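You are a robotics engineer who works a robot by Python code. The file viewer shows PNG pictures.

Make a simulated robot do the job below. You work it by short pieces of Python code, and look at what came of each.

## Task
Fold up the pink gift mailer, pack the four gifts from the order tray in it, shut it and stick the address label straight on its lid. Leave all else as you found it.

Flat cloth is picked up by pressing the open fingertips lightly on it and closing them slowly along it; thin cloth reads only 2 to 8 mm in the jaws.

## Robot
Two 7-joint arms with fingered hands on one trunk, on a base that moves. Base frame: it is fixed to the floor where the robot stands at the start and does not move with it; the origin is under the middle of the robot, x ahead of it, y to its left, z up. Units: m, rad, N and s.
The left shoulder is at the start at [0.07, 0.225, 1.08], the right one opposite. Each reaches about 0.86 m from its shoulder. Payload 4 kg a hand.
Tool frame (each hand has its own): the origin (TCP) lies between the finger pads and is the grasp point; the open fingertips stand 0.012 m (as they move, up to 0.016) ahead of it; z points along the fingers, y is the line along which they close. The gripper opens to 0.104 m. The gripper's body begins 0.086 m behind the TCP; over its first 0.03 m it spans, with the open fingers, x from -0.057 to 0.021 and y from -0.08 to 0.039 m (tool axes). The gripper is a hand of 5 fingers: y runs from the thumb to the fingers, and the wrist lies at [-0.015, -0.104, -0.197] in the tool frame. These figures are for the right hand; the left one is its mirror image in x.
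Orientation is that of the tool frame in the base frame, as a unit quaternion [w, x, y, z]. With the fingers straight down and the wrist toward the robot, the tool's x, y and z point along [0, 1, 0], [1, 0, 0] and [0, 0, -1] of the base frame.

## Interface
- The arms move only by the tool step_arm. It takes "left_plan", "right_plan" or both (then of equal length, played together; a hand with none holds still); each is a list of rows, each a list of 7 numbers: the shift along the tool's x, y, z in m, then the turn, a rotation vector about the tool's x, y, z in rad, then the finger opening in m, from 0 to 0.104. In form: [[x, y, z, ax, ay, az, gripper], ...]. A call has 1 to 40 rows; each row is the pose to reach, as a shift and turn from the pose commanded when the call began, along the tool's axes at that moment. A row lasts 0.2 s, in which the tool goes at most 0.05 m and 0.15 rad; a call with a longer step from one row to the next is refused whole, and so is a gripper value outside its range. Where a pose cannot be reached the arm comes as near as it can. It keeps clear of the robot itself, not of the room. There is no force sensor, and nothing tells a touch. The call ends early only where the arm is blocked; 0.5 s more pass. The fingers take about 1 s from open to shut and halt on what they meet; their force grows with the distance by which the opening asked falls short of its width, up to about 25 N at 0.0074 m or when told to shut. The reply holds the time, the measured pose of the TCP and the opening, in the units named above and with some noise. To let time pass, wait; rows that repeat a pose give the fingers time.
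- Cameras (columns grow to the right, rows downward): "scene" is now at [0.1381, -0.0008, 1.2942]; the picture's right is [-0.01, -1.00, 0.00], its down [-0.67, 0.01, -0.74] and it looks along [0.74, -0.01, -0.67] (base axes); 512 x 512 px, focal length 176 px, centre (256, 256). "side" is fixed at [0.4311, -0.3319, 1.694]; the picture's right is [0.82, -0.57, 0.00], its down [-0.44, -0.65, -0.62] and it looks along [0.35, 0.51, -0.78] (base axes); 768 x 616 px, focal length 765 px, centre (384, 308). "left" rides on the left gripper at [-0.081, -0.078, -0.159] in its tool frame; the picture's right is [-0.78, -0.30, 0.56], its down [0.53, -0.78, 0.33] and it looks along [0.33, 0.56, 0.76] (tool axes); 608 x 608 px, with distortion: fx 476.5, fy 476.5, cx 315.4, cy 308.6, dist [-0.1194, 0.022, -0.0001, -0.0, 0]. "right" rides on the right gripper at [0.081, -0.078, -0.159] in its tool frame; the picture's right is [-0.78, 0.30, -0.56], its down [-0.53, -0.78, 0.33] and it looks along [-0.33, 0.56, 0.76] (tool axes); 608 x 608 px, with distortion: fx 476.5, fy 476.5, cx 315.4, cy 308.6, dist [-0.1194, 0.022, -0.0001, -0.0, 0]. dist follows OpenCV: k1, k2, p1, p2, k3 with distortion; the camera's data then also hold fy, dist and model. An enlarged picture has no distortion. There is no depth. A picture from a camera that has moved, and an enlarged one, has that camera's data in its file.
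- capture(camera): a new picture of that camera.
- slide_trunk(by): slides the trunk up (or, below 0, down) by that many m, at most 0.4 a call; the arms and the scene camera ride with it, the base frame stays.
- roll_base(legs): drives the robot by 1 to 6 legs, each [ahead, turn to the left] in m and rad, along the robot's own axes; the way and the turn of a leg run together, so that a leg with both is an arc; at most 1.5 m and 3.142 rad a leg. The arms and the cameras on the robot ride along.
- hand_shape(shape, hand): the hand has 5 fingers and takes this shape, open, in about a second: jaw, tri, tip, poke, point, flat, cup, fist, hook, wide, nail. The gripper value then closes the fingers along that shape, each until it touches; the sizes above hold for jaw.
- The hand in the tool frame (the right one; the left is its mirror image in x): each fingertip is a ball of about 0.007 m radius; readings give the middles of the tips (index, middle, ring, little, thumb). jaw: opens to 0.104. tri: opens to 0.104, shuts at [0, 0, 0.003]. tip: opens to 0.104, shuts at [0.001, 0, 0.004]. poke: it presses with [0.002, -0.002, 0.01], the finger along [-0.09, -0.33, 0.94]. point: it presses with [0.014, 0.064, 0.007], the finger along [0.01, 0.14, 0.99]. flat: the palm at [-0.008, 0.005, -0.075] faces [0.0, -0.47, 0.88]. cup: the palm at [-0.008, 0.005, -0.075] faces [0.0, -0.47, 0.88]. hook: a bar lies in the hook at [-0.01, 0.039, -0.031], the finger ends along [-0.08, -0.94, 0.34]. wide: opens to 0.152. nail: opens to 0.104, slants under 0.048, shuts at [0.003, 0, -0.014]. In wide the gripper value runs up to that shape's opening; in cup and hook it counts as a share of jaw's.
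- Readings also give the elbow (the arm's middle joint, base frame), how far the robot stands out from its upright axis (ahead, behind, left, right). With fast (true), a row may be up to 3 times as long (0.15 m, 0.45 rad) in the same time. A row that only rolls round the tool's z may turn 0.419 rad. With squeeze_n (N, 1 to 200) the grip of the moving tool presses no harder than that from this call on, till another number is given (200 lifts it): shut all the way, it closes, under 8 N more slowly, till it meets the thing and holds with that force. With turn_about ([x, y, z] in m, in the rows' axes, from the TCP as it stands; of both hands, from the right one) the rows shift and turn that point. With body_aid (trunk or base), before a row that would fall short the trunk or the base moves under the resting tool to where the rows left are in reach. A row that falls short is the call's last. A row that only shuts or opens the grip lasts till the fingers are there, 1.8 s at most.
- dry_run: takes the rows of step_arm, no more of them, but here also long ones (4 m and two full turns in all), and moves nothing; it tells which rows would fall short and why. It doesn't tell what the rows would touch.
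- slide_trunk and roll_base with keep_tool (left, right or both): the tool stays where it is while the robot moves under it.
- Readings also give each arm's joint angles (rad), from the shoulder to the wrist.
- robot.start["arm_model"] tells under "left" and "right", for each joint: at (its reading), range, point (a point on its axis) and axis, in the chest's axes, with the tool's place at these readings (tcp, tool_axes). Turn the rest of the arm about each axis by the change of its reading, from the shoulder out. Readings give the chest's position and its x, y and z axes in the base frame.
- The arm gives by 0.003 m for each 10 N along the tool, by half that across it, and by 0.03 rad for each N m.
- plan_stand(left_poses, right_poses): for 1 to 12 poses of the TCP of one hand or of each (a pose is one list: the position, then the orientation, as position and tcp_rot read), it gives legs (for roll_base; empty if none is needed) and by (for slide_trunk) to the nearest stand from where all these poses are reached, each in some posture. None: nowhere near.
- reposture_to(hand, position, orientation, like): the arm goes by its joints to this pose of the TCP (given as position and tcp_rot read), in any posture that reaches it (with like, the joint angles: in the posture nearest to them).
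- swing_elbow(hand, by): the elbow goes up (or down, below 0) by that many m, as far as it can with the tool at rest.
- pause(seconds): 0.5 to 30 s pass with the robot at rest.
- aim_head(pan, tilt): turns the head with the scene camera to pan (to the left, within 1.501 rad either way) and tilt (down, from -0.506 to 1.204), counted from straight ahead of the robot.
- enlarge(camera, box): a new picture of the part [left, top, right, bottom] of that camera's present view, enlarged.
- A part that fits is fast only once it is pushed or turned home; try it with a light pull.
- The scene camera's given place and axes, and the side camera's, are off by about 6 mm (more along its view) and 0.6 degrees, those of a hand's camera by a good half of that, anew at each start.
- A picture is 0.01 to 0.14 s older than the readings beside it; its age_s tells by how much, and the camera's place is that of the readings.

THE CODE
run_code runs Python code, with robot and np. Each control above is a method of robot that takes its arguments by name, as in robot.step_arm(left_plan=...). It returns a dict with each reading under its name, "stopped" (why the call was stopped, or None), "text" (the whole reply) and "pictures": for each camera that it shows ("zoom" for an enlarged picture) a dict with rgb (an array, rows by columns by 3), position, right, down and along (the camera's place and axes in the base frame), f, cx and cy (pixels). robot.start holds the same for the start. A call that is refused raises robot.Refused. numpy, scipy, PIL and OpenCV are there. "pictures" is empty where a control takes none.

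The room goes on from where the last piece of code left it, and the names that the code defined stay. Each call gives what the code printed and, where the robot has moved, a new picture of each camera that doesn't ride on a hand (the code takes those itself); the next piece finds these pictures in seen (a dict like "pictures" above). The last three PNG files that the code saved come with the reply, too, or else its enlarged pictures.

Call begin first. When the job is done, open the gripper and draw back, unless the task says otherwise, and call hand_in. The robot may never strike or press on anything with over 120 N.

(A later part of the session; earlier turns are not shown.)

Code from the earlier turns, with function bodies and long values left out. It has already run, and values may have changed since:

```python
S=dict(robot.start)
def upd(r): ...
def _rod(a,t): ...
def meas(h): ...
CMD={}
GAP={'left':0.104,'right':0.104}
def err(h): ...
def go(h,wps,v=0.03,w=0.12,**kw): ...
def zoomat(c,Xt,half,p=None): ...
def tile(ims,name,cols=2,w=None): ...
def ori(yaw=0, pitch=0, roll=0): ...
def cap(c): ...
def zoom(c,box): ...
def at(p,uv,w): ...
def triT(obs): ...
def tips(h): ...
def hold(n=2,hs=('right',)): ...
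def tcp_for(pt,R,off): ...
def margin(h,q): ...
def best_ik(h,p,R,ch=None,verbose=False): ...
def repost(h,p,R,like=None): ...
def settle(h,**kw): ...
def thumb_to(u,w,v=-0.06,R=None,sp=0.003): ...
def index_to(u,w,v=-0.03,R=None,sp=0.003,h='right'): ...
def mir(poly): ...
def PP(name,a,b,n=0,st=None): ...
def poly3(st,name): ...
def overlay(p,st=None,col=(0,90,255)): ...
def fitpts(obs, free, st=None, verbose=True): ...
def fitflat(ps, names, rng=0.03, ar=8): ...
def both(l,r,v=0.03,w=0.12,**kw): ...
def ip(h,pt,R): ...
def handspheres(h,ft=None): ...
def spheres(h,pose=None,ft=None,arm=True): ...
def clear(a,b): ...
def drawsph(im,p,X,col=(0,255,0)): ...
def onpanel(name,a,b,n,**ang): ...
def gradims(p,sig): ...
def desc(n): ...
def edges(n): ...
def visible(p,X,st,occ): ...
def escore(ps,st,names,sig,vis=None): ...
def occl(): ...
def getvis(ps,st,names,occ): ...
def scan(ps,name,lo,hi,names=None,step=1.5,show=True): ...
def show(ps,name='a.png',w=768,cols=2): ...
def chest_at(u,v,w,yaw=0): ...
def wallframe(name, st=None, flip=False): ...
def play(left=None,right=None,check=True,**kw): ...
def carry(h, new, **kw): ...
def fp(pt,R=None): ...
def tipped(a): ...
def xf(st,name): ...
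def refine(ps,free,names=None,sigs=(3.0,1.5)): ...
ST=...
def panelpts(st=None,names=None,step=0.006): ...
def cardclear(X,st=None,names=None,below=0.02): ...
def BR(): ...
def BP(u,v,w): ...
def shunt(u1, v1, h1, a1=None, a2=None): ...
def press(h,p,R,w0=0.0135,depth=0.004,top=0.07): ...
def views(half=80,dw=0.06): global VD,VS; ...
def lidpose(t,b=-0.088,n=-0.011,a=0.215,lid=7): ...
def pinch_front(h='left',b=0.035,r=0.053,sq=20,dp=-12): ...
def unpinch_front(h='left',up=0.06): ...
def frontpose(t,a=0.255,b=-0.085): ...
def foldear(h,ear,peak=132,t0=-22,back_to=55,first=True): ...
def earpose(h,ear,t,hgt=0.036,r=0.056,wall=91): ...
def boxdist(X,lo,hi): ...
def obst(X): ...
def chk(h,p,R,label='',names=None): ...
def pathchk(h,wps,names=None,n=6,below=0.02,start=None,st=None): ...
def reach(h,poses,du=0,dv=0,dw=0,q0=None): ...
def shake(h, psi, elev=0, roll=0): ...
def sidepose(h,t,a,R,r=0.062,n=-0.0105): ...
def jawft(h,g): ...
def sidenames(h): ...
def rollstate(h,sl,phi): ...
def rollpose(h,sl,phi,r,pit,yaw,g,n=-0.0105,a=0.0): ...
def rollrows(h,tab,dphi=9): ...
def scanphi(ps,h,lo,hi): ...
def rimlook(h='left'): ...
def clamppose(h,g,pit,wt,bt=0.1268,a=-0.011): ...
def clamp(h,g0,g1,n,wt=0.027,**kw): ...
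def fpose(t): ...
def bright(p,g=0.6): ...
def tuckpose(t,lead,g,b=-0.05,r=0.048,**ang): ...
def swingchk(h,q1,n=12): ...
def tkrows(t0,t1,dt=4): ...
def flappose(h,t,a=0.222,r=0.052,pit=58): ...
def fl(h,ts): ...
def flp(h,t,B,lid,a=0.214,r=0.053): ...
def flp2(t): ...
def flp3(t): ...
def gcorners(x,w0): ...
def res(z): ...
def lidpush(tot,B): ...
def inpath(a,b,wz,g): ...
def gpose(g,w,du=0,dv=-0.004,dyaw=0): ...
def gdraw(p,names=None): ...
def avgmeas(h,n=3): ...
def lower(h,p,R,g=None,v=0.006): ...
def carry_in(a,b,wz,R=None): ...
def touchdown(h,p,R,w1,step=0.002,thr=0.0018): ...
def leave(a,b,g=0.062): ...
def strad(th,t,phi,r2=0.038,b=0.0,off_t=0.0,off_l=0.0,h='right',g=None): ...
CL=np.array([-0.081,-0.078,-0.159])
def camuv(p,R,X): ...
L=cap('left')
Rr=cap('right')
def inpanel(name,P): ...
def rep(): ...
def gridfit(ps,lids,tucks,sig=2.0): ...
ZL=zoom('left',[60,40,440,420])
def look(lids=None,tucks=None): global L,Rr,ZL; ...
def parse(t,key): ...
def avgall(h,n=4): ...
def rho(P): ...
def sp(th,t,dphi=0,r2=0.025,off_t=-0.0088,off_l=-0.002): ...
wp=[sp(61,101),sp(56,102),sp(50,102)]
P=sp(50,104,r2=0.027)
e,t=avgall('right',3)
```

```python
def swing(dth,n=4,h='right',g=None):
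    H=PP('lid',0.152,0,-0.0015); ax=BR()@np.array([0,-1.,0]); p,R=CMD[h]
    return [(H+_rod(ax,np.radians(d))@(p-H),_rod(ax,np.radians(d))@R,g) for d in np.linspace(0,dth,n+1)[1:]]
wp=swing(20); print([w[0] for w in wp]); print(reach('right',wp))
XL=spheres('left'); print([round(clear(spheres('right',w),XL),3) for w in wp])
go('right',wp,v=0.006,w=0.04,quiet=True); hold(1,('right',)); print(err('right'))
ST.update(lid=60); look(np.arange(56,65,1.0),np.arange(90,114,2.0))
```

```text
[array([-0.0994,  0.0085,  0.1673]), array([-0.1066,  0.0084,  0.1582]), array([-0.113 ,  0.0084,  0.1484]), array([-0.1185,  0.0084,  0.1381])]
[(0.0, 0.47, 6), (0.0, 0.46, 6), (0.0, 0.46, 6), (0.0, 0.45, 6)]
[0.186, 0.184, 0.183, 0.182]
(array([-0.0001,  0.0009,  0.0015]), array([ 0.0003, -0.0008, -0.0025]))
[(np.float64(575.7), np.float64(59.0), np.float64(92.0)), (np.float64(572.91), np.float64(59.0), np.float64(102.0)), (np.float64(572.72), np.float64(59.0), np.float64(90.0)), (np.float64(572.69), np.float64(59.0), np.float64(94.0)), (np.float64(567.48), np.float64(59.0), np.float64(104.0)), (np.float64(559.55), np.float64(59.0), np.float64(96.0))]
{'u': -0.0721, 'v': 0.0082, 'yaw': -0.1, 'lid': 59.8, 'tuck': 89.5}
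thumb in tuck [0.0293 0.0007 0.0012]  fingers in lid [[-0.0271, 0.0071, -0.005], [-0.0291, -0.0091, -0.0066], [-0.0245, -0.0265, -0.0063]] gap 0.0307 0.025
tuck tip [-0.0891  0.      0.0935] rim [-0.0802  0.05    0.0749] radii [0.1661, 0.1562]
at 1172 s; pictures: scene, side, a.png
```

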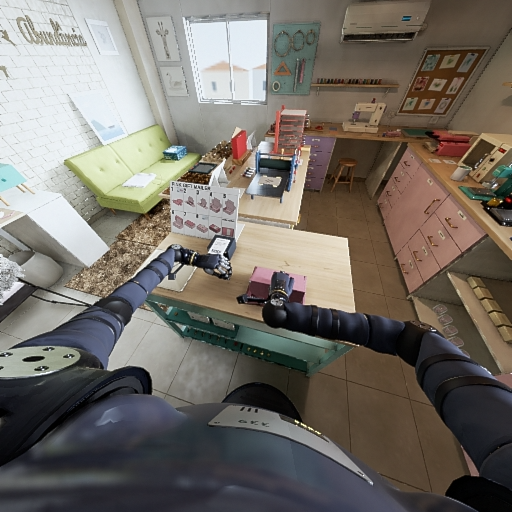

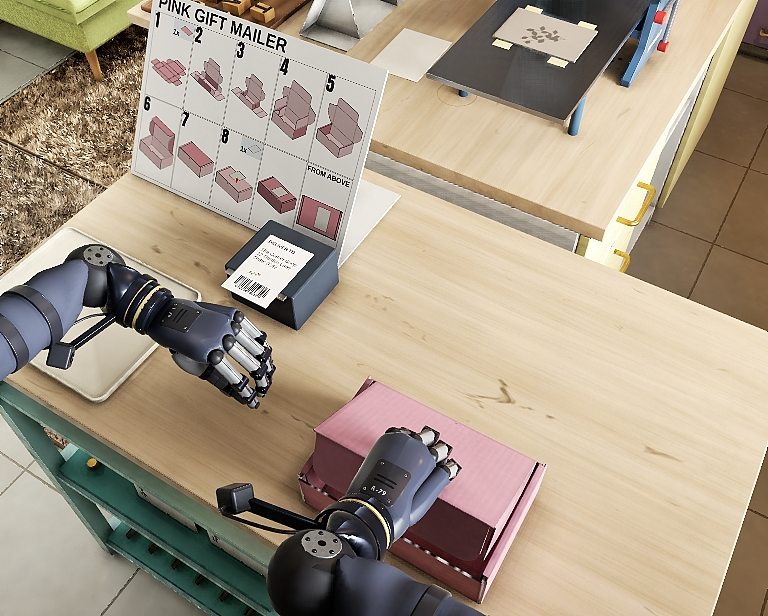

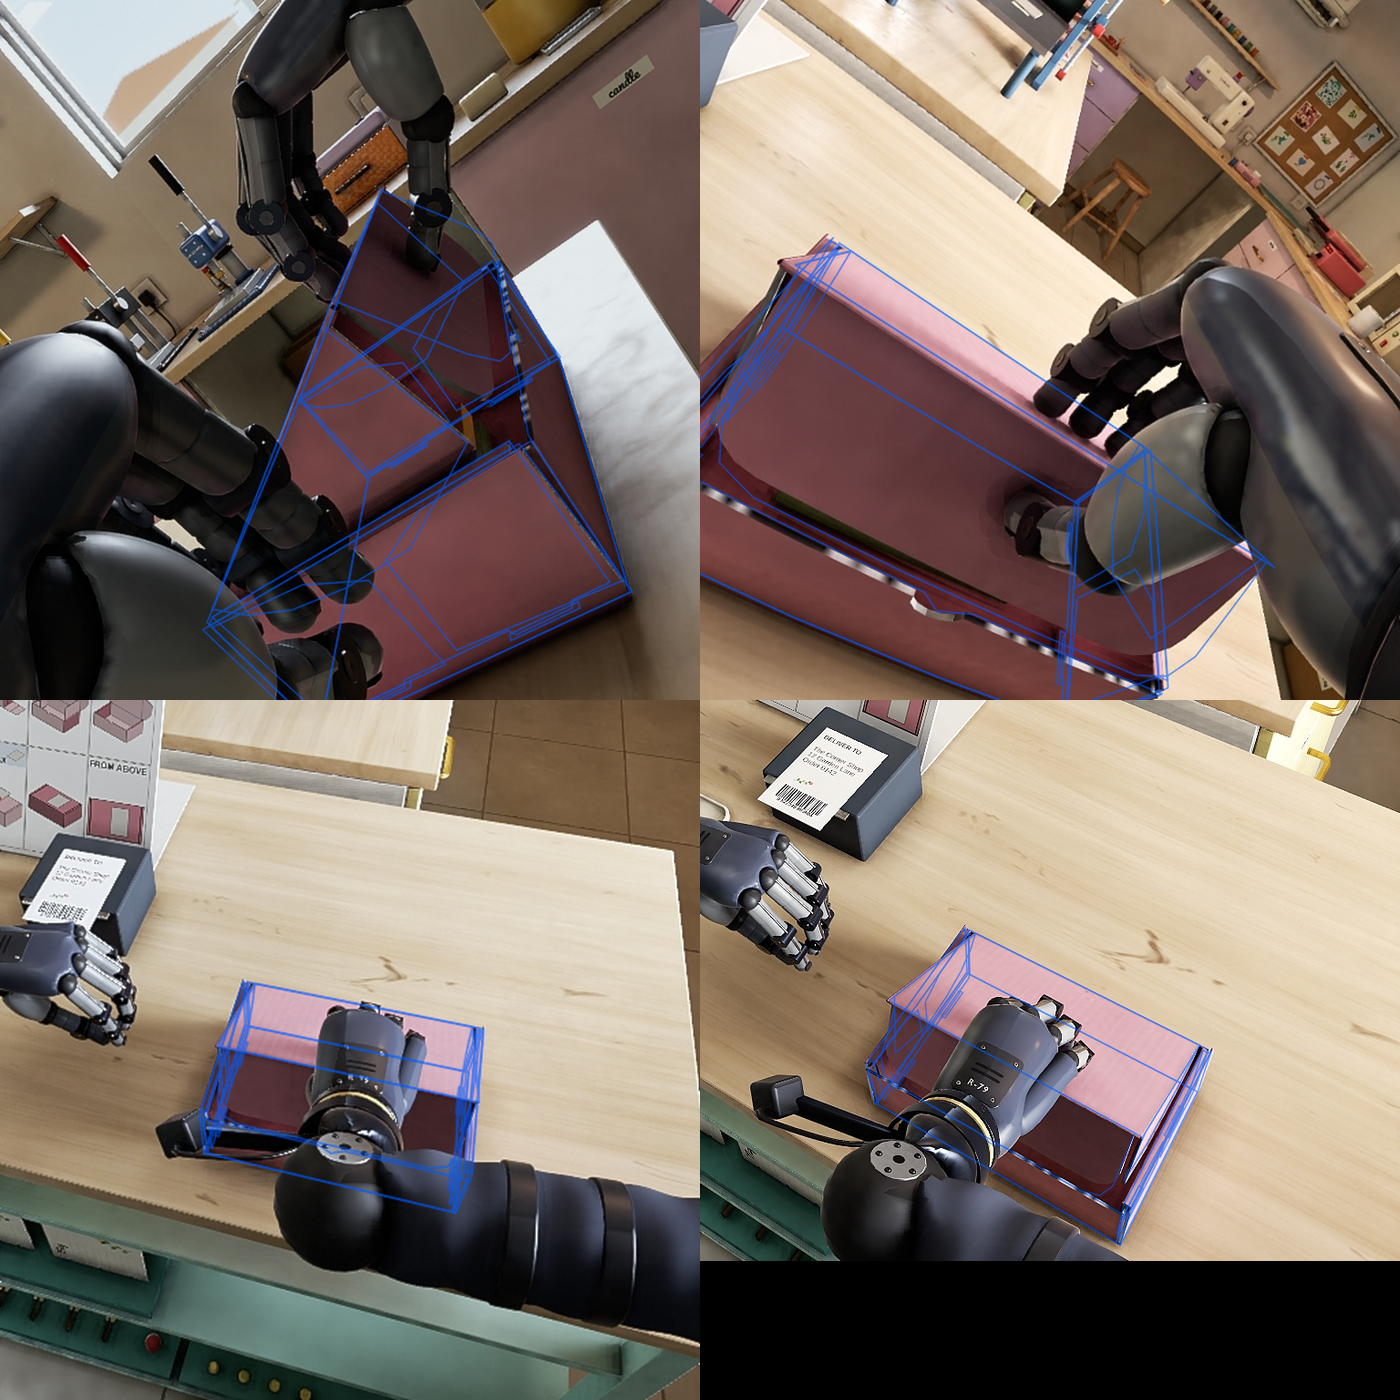

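```python
ST['tuck']=104
wp=swing(11,3)
go('right',wp,v=0.005,w=0.04,quiet=True); hold(1,('right',)); print(err('right'),S['right_finger_gap'])
ST['lid']=71
def look2(free=('u','v','yaw','lid'),box=[230,120,560,450]):
    global L,Rr,ZL
    views(half=65,dw=0.07); L=cap('left'); Rr=cap('right')
    if free: refine([VS,VD,L],list(free),names=['floor','F','B','lid','SL','SR'],sigs=(2.5,1.5))
    ZL=zoom('left',box); tile([bright(ZL) if False else ZL,Rr,overlay(VS),VD],'a.png',w=700)
look2()
```

```text
(array([-0.0015,  0.0018,  0.0021]), array([ 0.0003,  0.0022, -0.0001])) 0.0299
{'u': -0.0693, 'v': 0.0077, 'yaw': -0.0, 'lid': 71.6}
at 1174 s; pictures: scene, side, a.png
```

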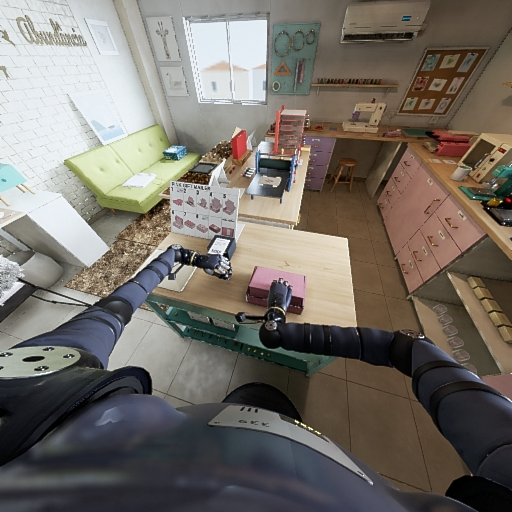

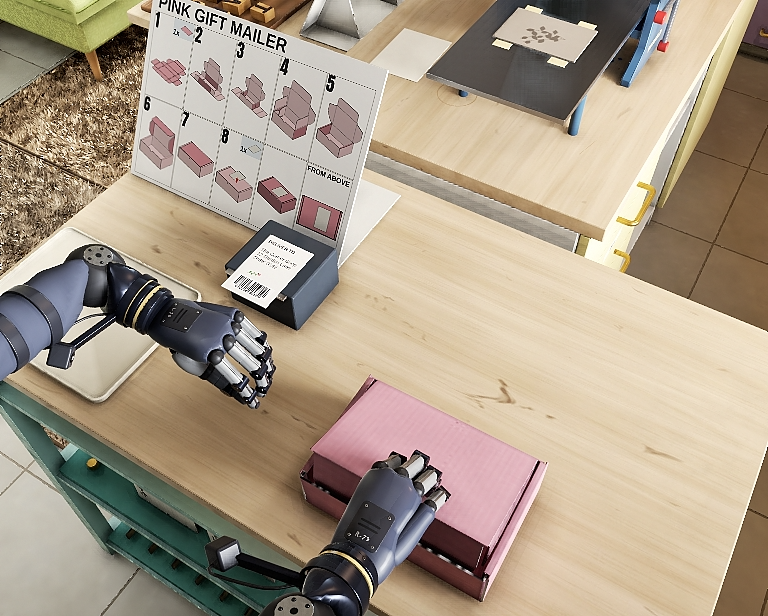

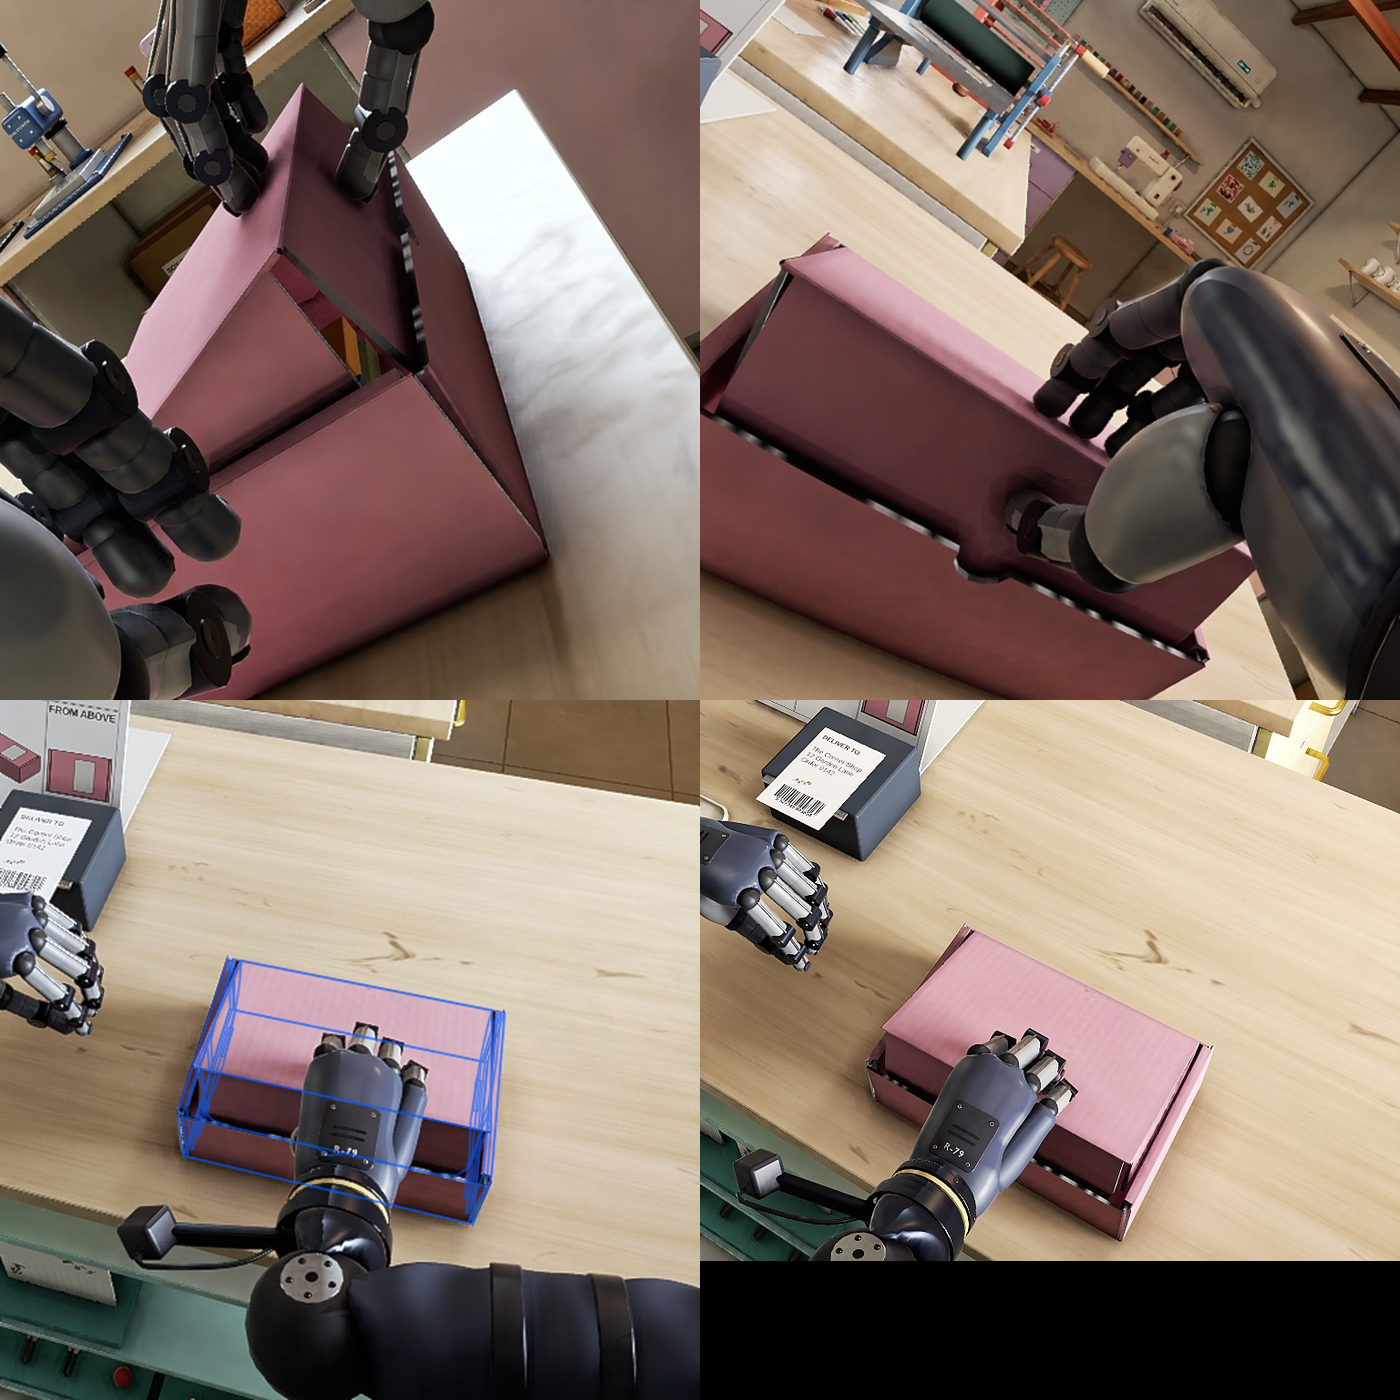

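```python
def lp(th,phi,g,r1=0.03,b=-0.009,n=-0.0085):
    R=BR()@ori(0,phi); return (tcp_for(onpanel('lid',0.3-r1,b,n,lid=180-th-ST['B']),R,jawft('right',g)[1]),R,g)
p,R=CMD['right']; print(p,lp(18.4,32,0.03)[0],inpanel('lid',tips('right')[:3]))
wp=[lp(18.4,31,0.04),lp(18.4,28,0.055),lp(18.4,25,0.075)]
wp2=[lp(th,25,0.075) for th in (13,8,4)]
for w,th in zip(wp+wp2+[lp(-2,25,0.075)],[18.4]*3+[13,8,4,-2]):
    s=dict(ST,lid=90-th,tuck=100 if th>15 else 90); print(th,cardclear(spheres('right',w,ft=jawft('right',w[2]),arm=False),st=s,below=0.02))
go('right',wp,v=0.003,w=0.03,quiet=True); hold(2,('right',)); print(err('right')[0],S['right_finger_gap'])
go('right',wp2,v=0.005,quiet=True); hold(2,('right',)); print(err('right')[0])
ST['lid']=85; ST['tuck']=90; look2()
```

```text
[-0.1271  0.0084  0.1136] [-0.1235  0.0098  0.1164] [[ 0.2765  0.0085 -0.0061]
 [ 0.2744 -0.0077 -0.0076]
 [ 0.2797 -0.0254 -0.0064]]
18.4 {'F': (0.013, 75), 'lid': (-0.001, 10), 'tuck': (0.002, 75)}
18.4 {'F': (0.013, 75), 'lid': (-0.001, 10), 'tuck': (0.016, 75)}
18.4 {'lid': (-0.001, 10), 'tuck': (0.015, 39)}
13 {'lid': (-0.001, 10), 'tuck': (0.017, 39)}
8 {'lid': (-0.001, 10), 'tuck': (0.019, 39)}
4 {'lid': (-0.001, 10)}
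-2 {'lid': (-0.001, 10)}
[-0.0009  0.0008  0.0011] 0.0734
[0.0013 0.0008 0.0002]
{'u': -0.069, 'v': 0.0078, 'yaw': -0.0, 'lid': 84.7}
at 1179 s; pictures: scene, side, a.png
```

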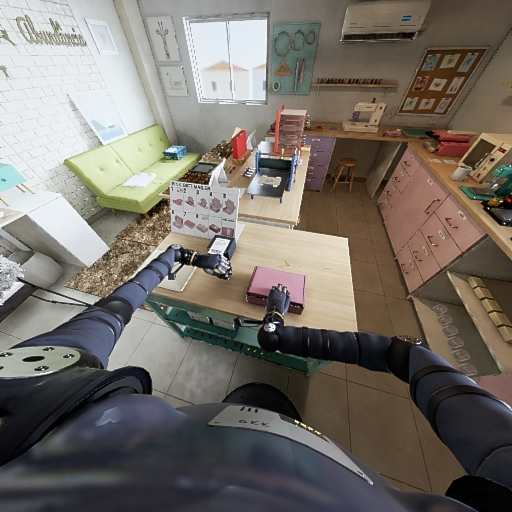

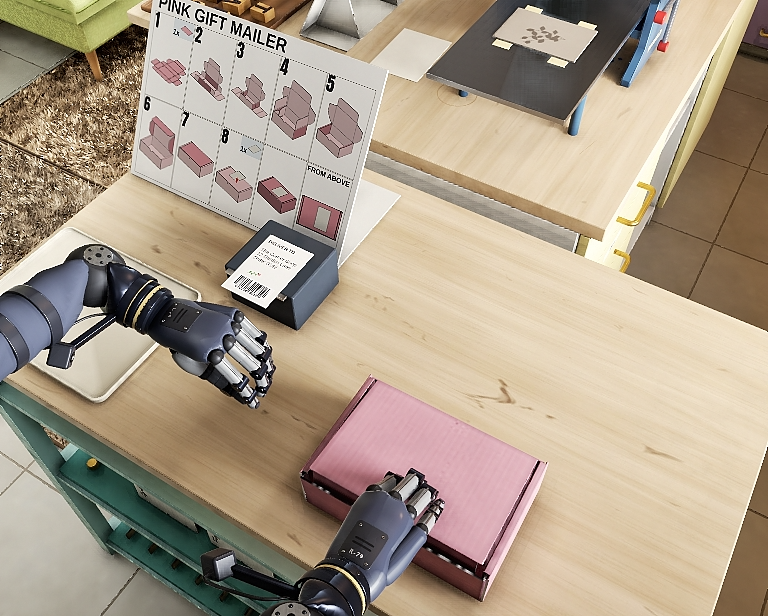

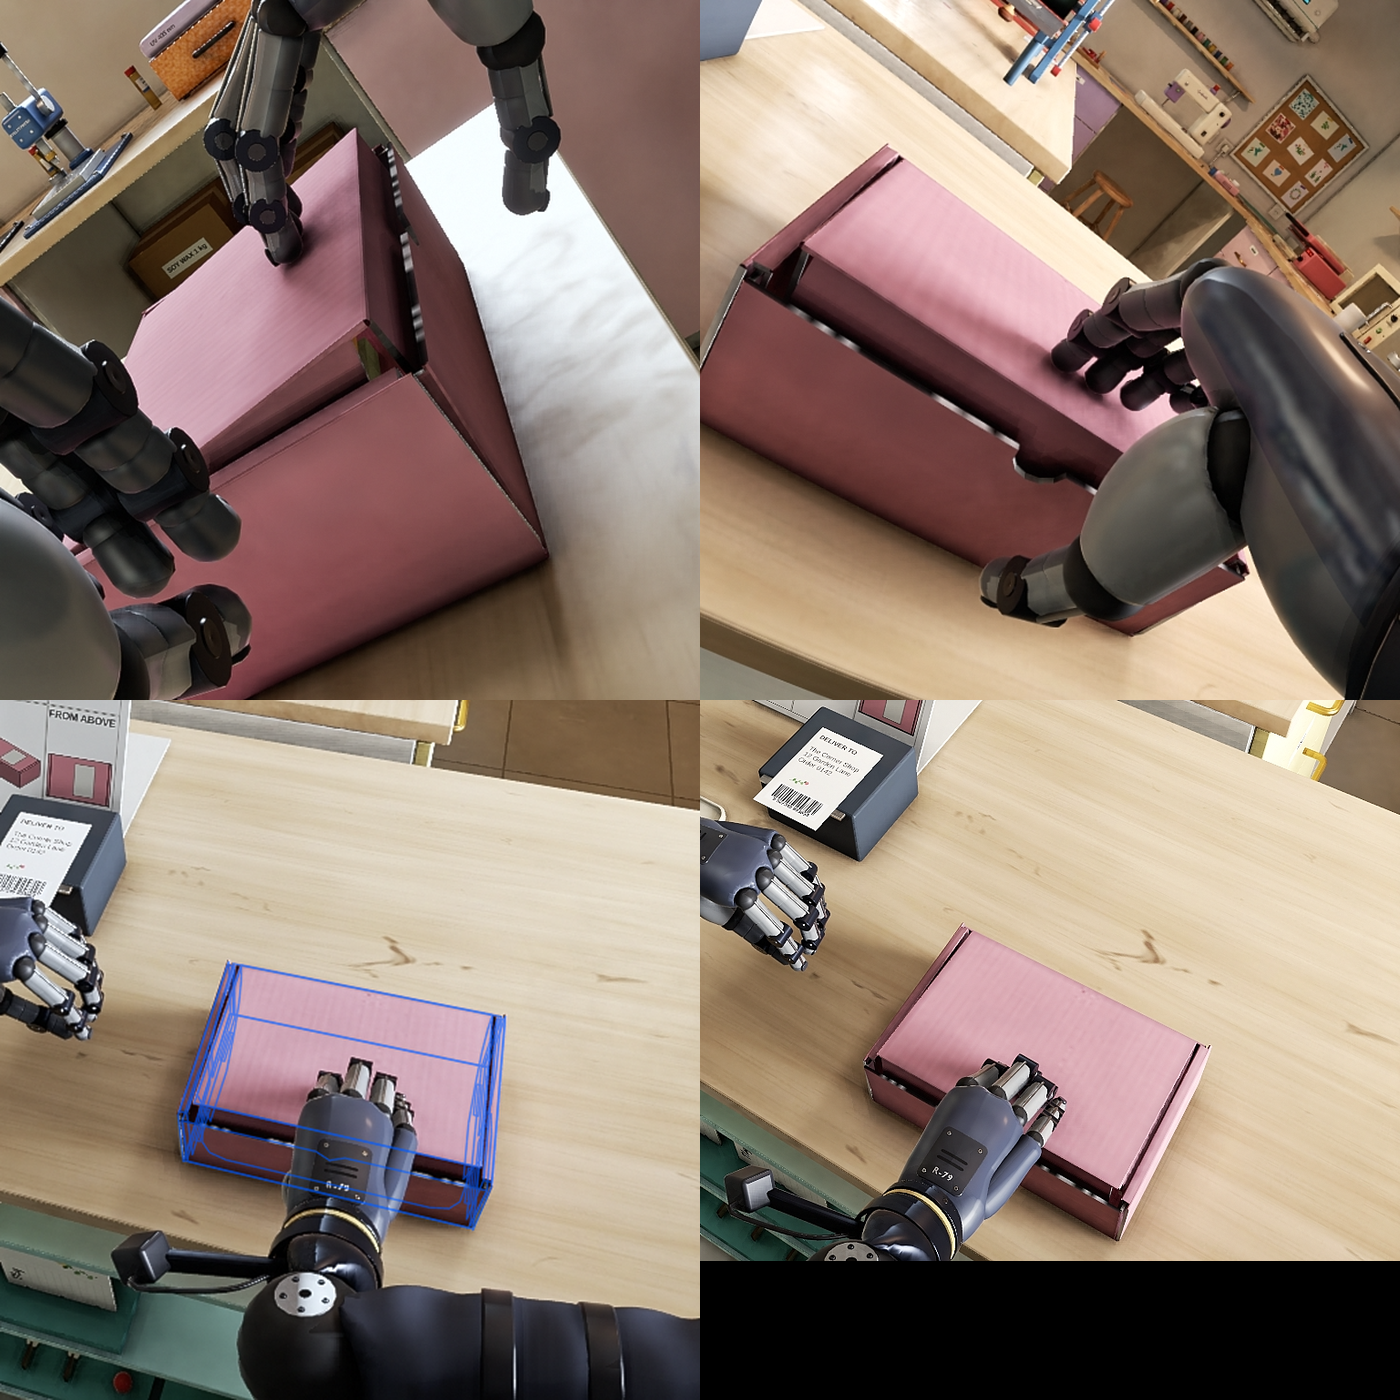

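```python
for th in (2,0,-1.5,-2.5,-3.5,-4.5):
    go('right',[lp(th,25,0.075)],v=0.003,quiet=True); e,t=avgall('right',2); print(th,e,t[:3,2])
    if e[2]>0.0028: break
ST['lid']=90-th-1.5; look2()
```

```text
2 [0.0007 0.0014 0.0011] [0.0939 0.0929 0.0973]
0 [0.0001 0.0003 0.0008] [0.0894 0.0891 0.0928]
-1.5 [0.0016 0.0019 0.001 ] [0.0866 0.087  0.09  ]
-2.5 [ 0.0005 -0.0016  0.0016] [0.085  0.0851 0.0884]
-3.5 [0.0007 0.0003 0.0003] [0.0817 0.082  0.0851]
-4.5 [ 0.001  -0.0007  0.0014] [0.0808 0.0812 0.084 ]
{'u': -0.0691, 'v': 0.0077, 'yaw': -0.0, 'lid': 92.9}
at 1188 s; pictures: scene, side, a.png
```

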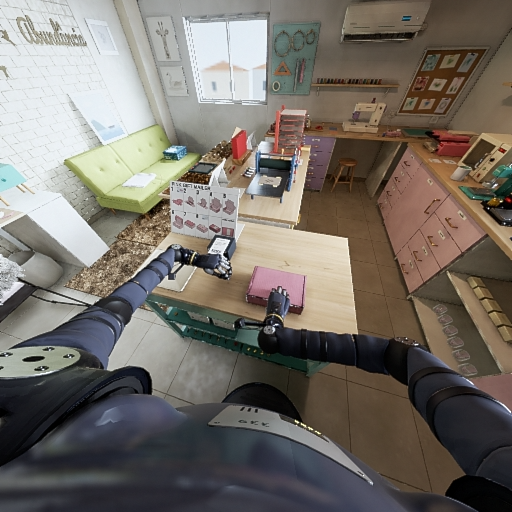

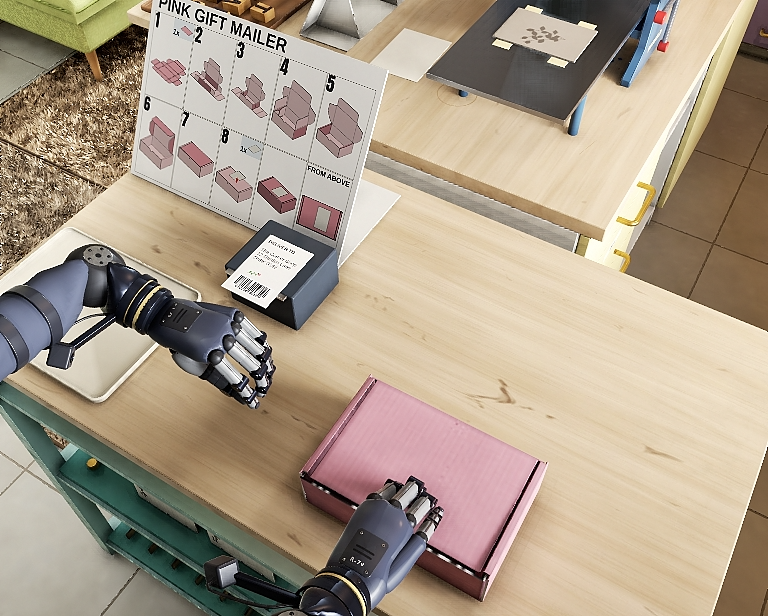

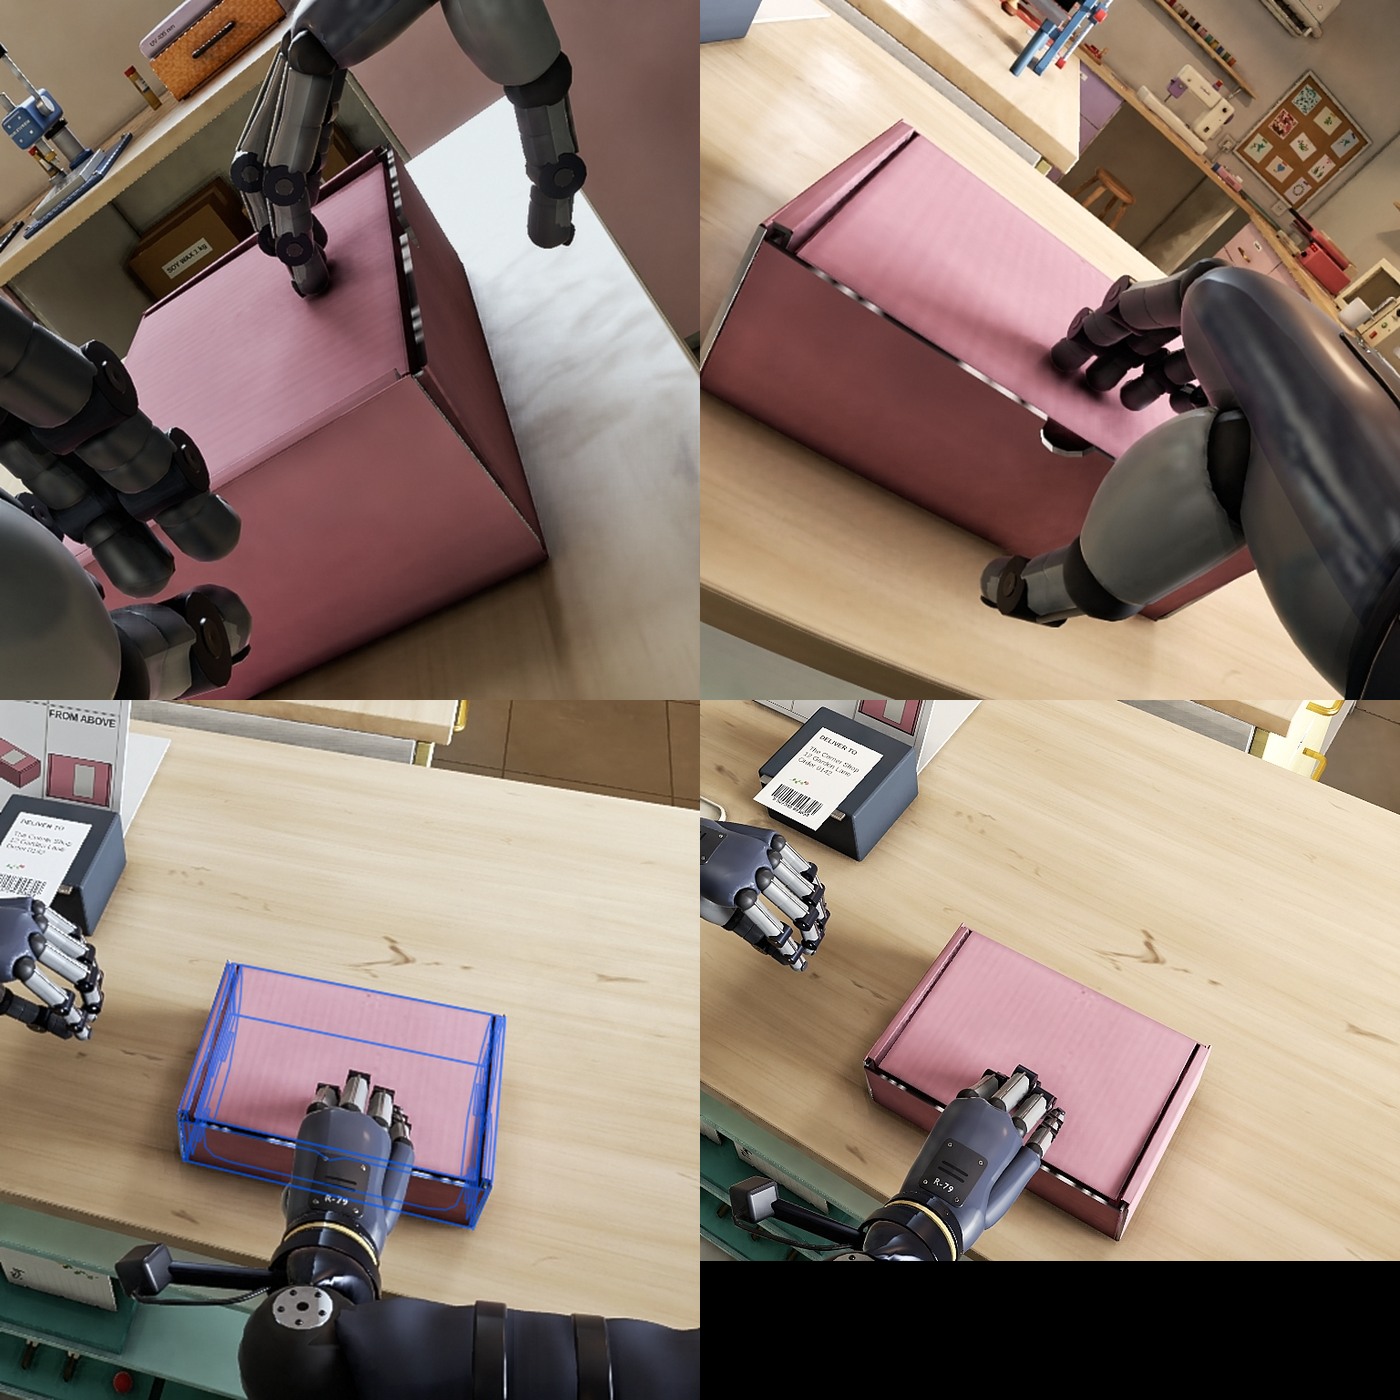

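```python
go('right',[lp(0,25,0.075),lp(5,25,0.075),lp(12,25,0.075)],v=0.004,quiet=True)
p,R=CMD['right']; go('right',[(p+[0,0,0.04],R)],v=0.02,quiet=True)
ST['lid']=90; look2(); 
upd(robot.pause(seconds=15)); look2()
```

```text
{'u': -0.0689, 'v': 0.0077, 'yaw': -0.1, 'lid': 92.9}
{'u': -0.0689, 'v': 0.0077, 'yaw': -0.0, 'lid': 92.9}
at 1206 s; pictures: scene, side, a.png
```

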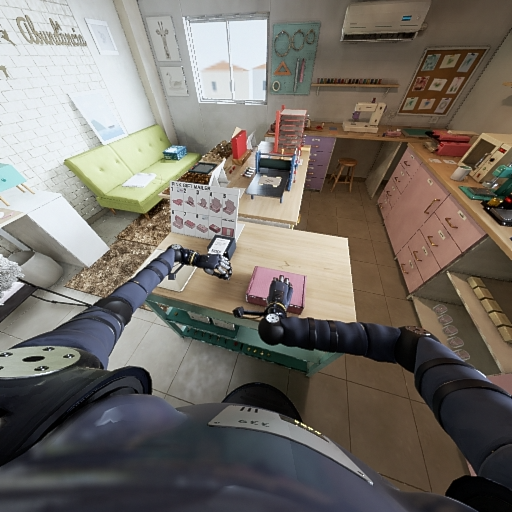

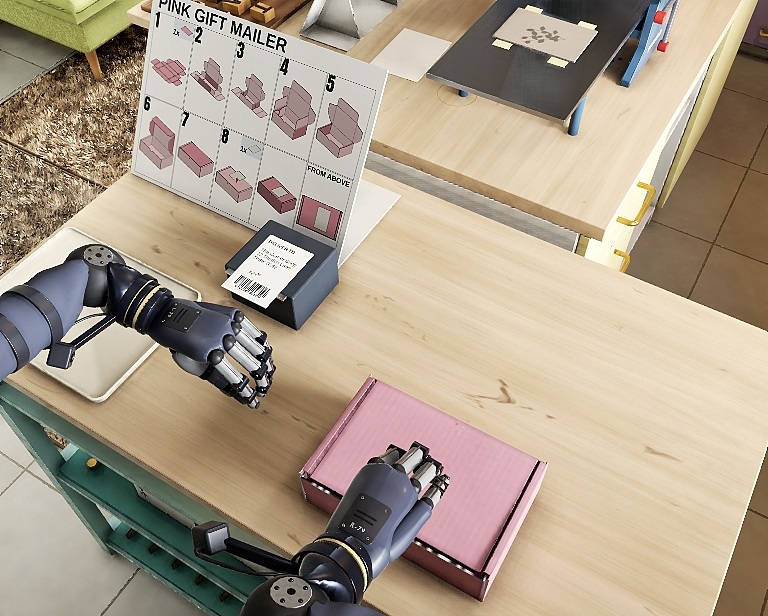

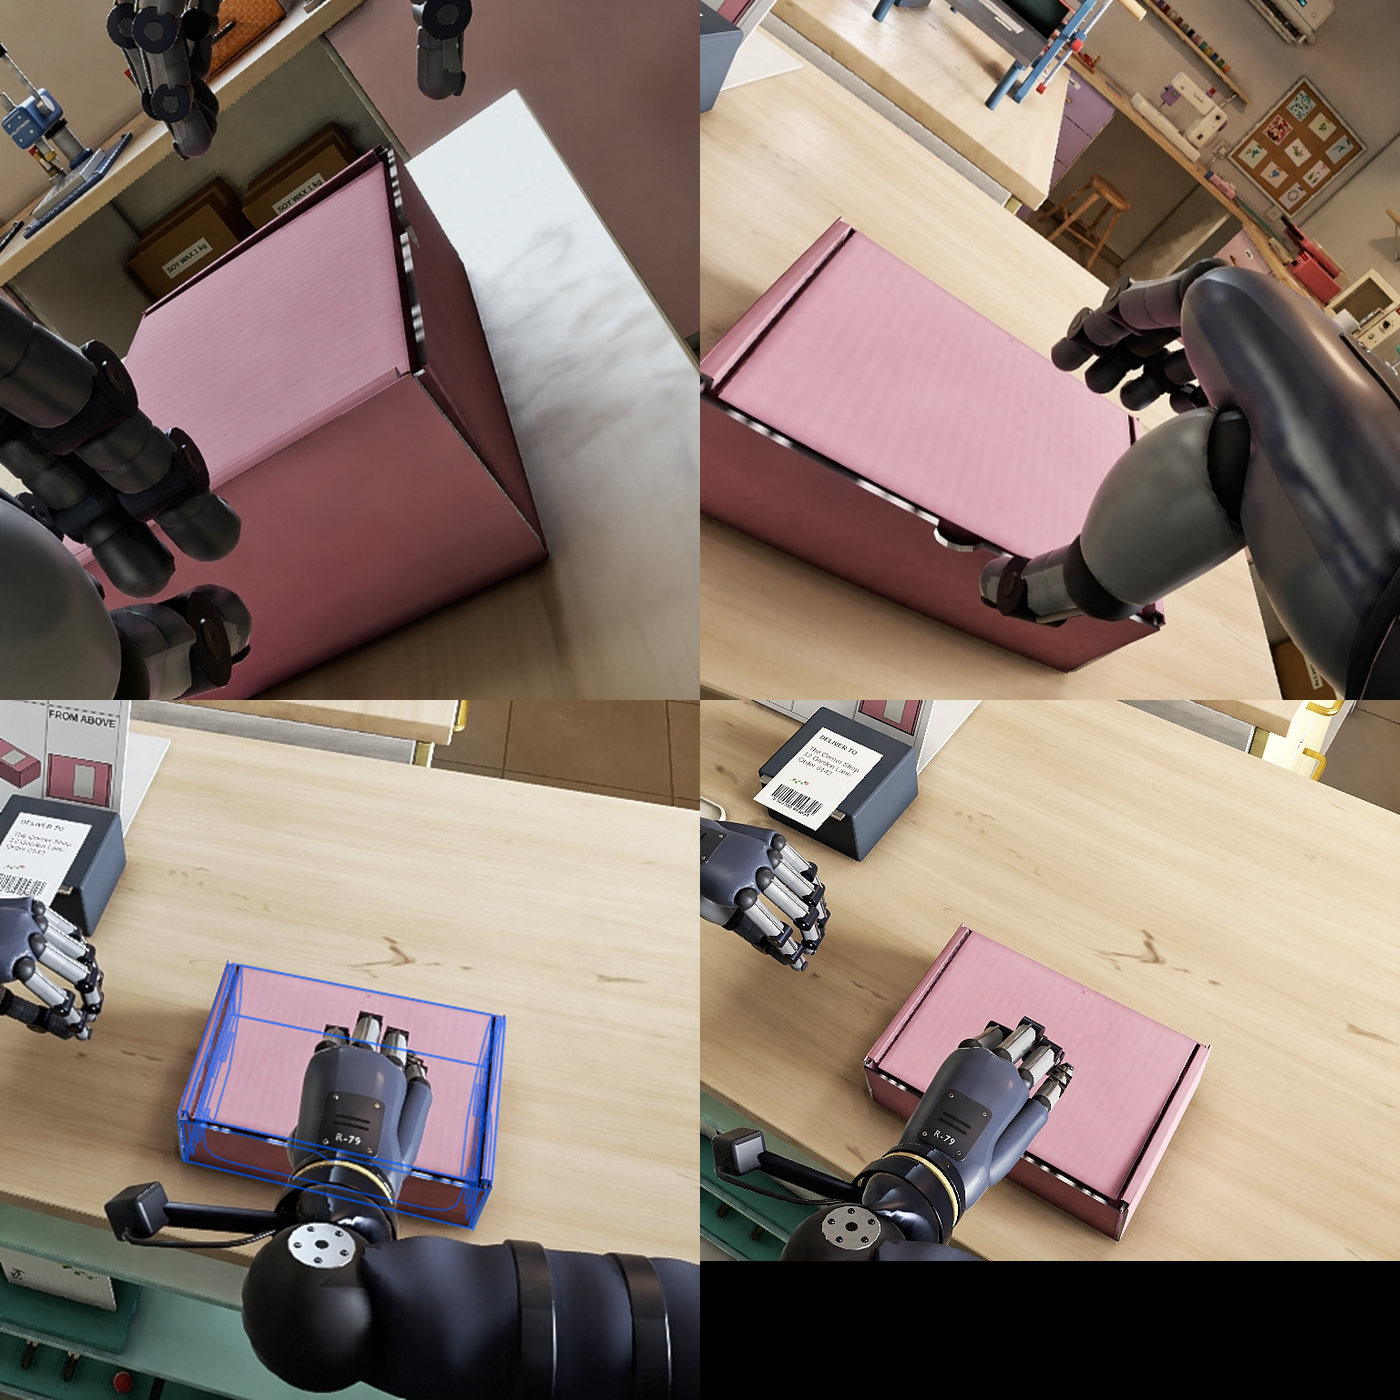

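```python
RW=[(np.array([-0.13,-0.10,0.20]),ori(15,22),0.004),(np.array([-0.11,-0.24,0.20]),ori(25,20),0.004)]
pathchk('right',RW); go('right',RW,v=0.03,quiet=True)
for yaw,pit,p in ((-20,50,[-0.03,0.27,0.10]),(-10,55,[-0.05,0.27,0.09]),(0,55,[-0.04,0.25,0.09]),(15,55,[-0.03,0.25,0.09])):
    p=np.array(p);R=ori(yaw,pit)
    print(yaw,pit,reach('left',[(p,R)]),camuv(p,R,[0.031,0.304,0.077]),camuv(p,R,[0.031,0.38,0.077]),camuv(p,R,[0.145,0.34,0.077]),p+R@CL,obst(spheres('left',(p,R))))
```

```text
right seg 0 {}
right seg 1 {}
-20 50 [(0.0, 0.57, 5)] [288. 439.] [171. 523.] [252. 418.] [-0.2193  0.2527  0.1425] {'disp': 0.044, 'tray': 0.109, 'board': 0.187, 'table': 0.082}
-10 55 [(0.0, 0.51, 5)] [305. 407.] [202. 472.] [292. 390.] [-0.2364  0.2206  0.1173] {'disp': 0.064, 'tray': 0.126, 'board': 0.212, 'table': 0.069}
0 55 [(0.0, 0.37, 2)] [294. 414.] [202. 469.] [306. 381.] [-0.215   0.169   0.1173] {'disp': 0.059, 'tray': 0.153, 'board': 0.206, 'table': 0.069}
15 55 [(0.0, 0.03, 2)] [319. 399.] [240. 440.] [355. 349.] [-0.1781  0.1265  0.1173] {'disp': 0.052, 'tray': 0.155, 'board': 0.197, 'table': 0.069}
at 1209 s; pictures: scene, side
```

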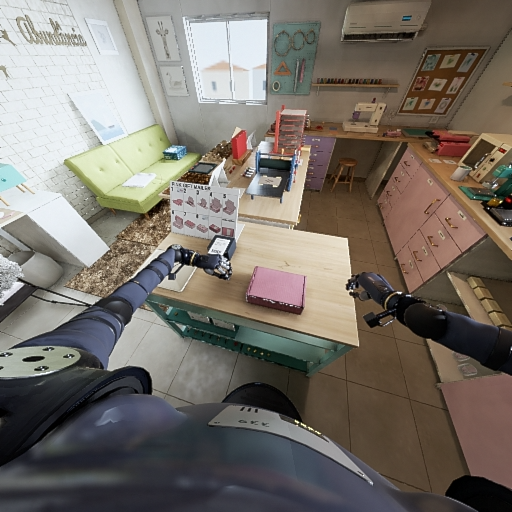

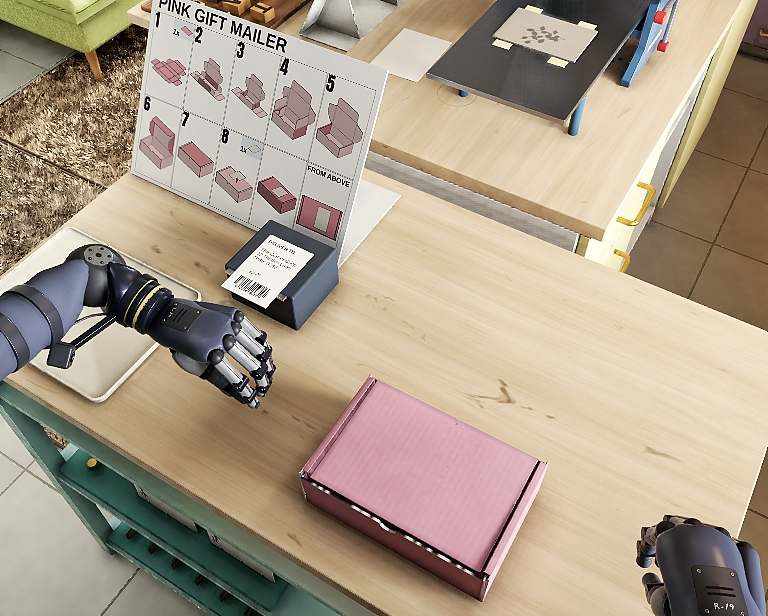

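```python
p=np.array([-0.05,0.37,0.095]);R=ori(0,55)
print(reach('left',[(p,R)]),camuv(p,R,[0.031,0.304,0.077]),camuv(p,R,[0.031,0.38,0.077]),camuv(p,R,[0.145,0.34,0.077]))
LW=[(np.array([-0.10,0.29,0.13]),ori(-45,45),0.03),(p,R,0.04)]
pathchk('left',LW); go('left',LW,v=0.03,quiet=True); hold(2,('left',))
LA=cap('left'); Z1=zoomat('left',[0.07,0.342,0.07],110); Z2=zoomat('side',[0.09,0.342,0.07],65); Z3=zoomat('scene',[0.09,0.342,0.07],42)
tile([LA,Z1,Z2,Z3],'a.png',w=700)
```

```text
[(0.0, 0.43, 5)] [484. 308.] [364. 379.] [435. 307.]
left seg 0 {}
left seg 1 {}
at 1212 s; pictures: scene, side, a.png
```

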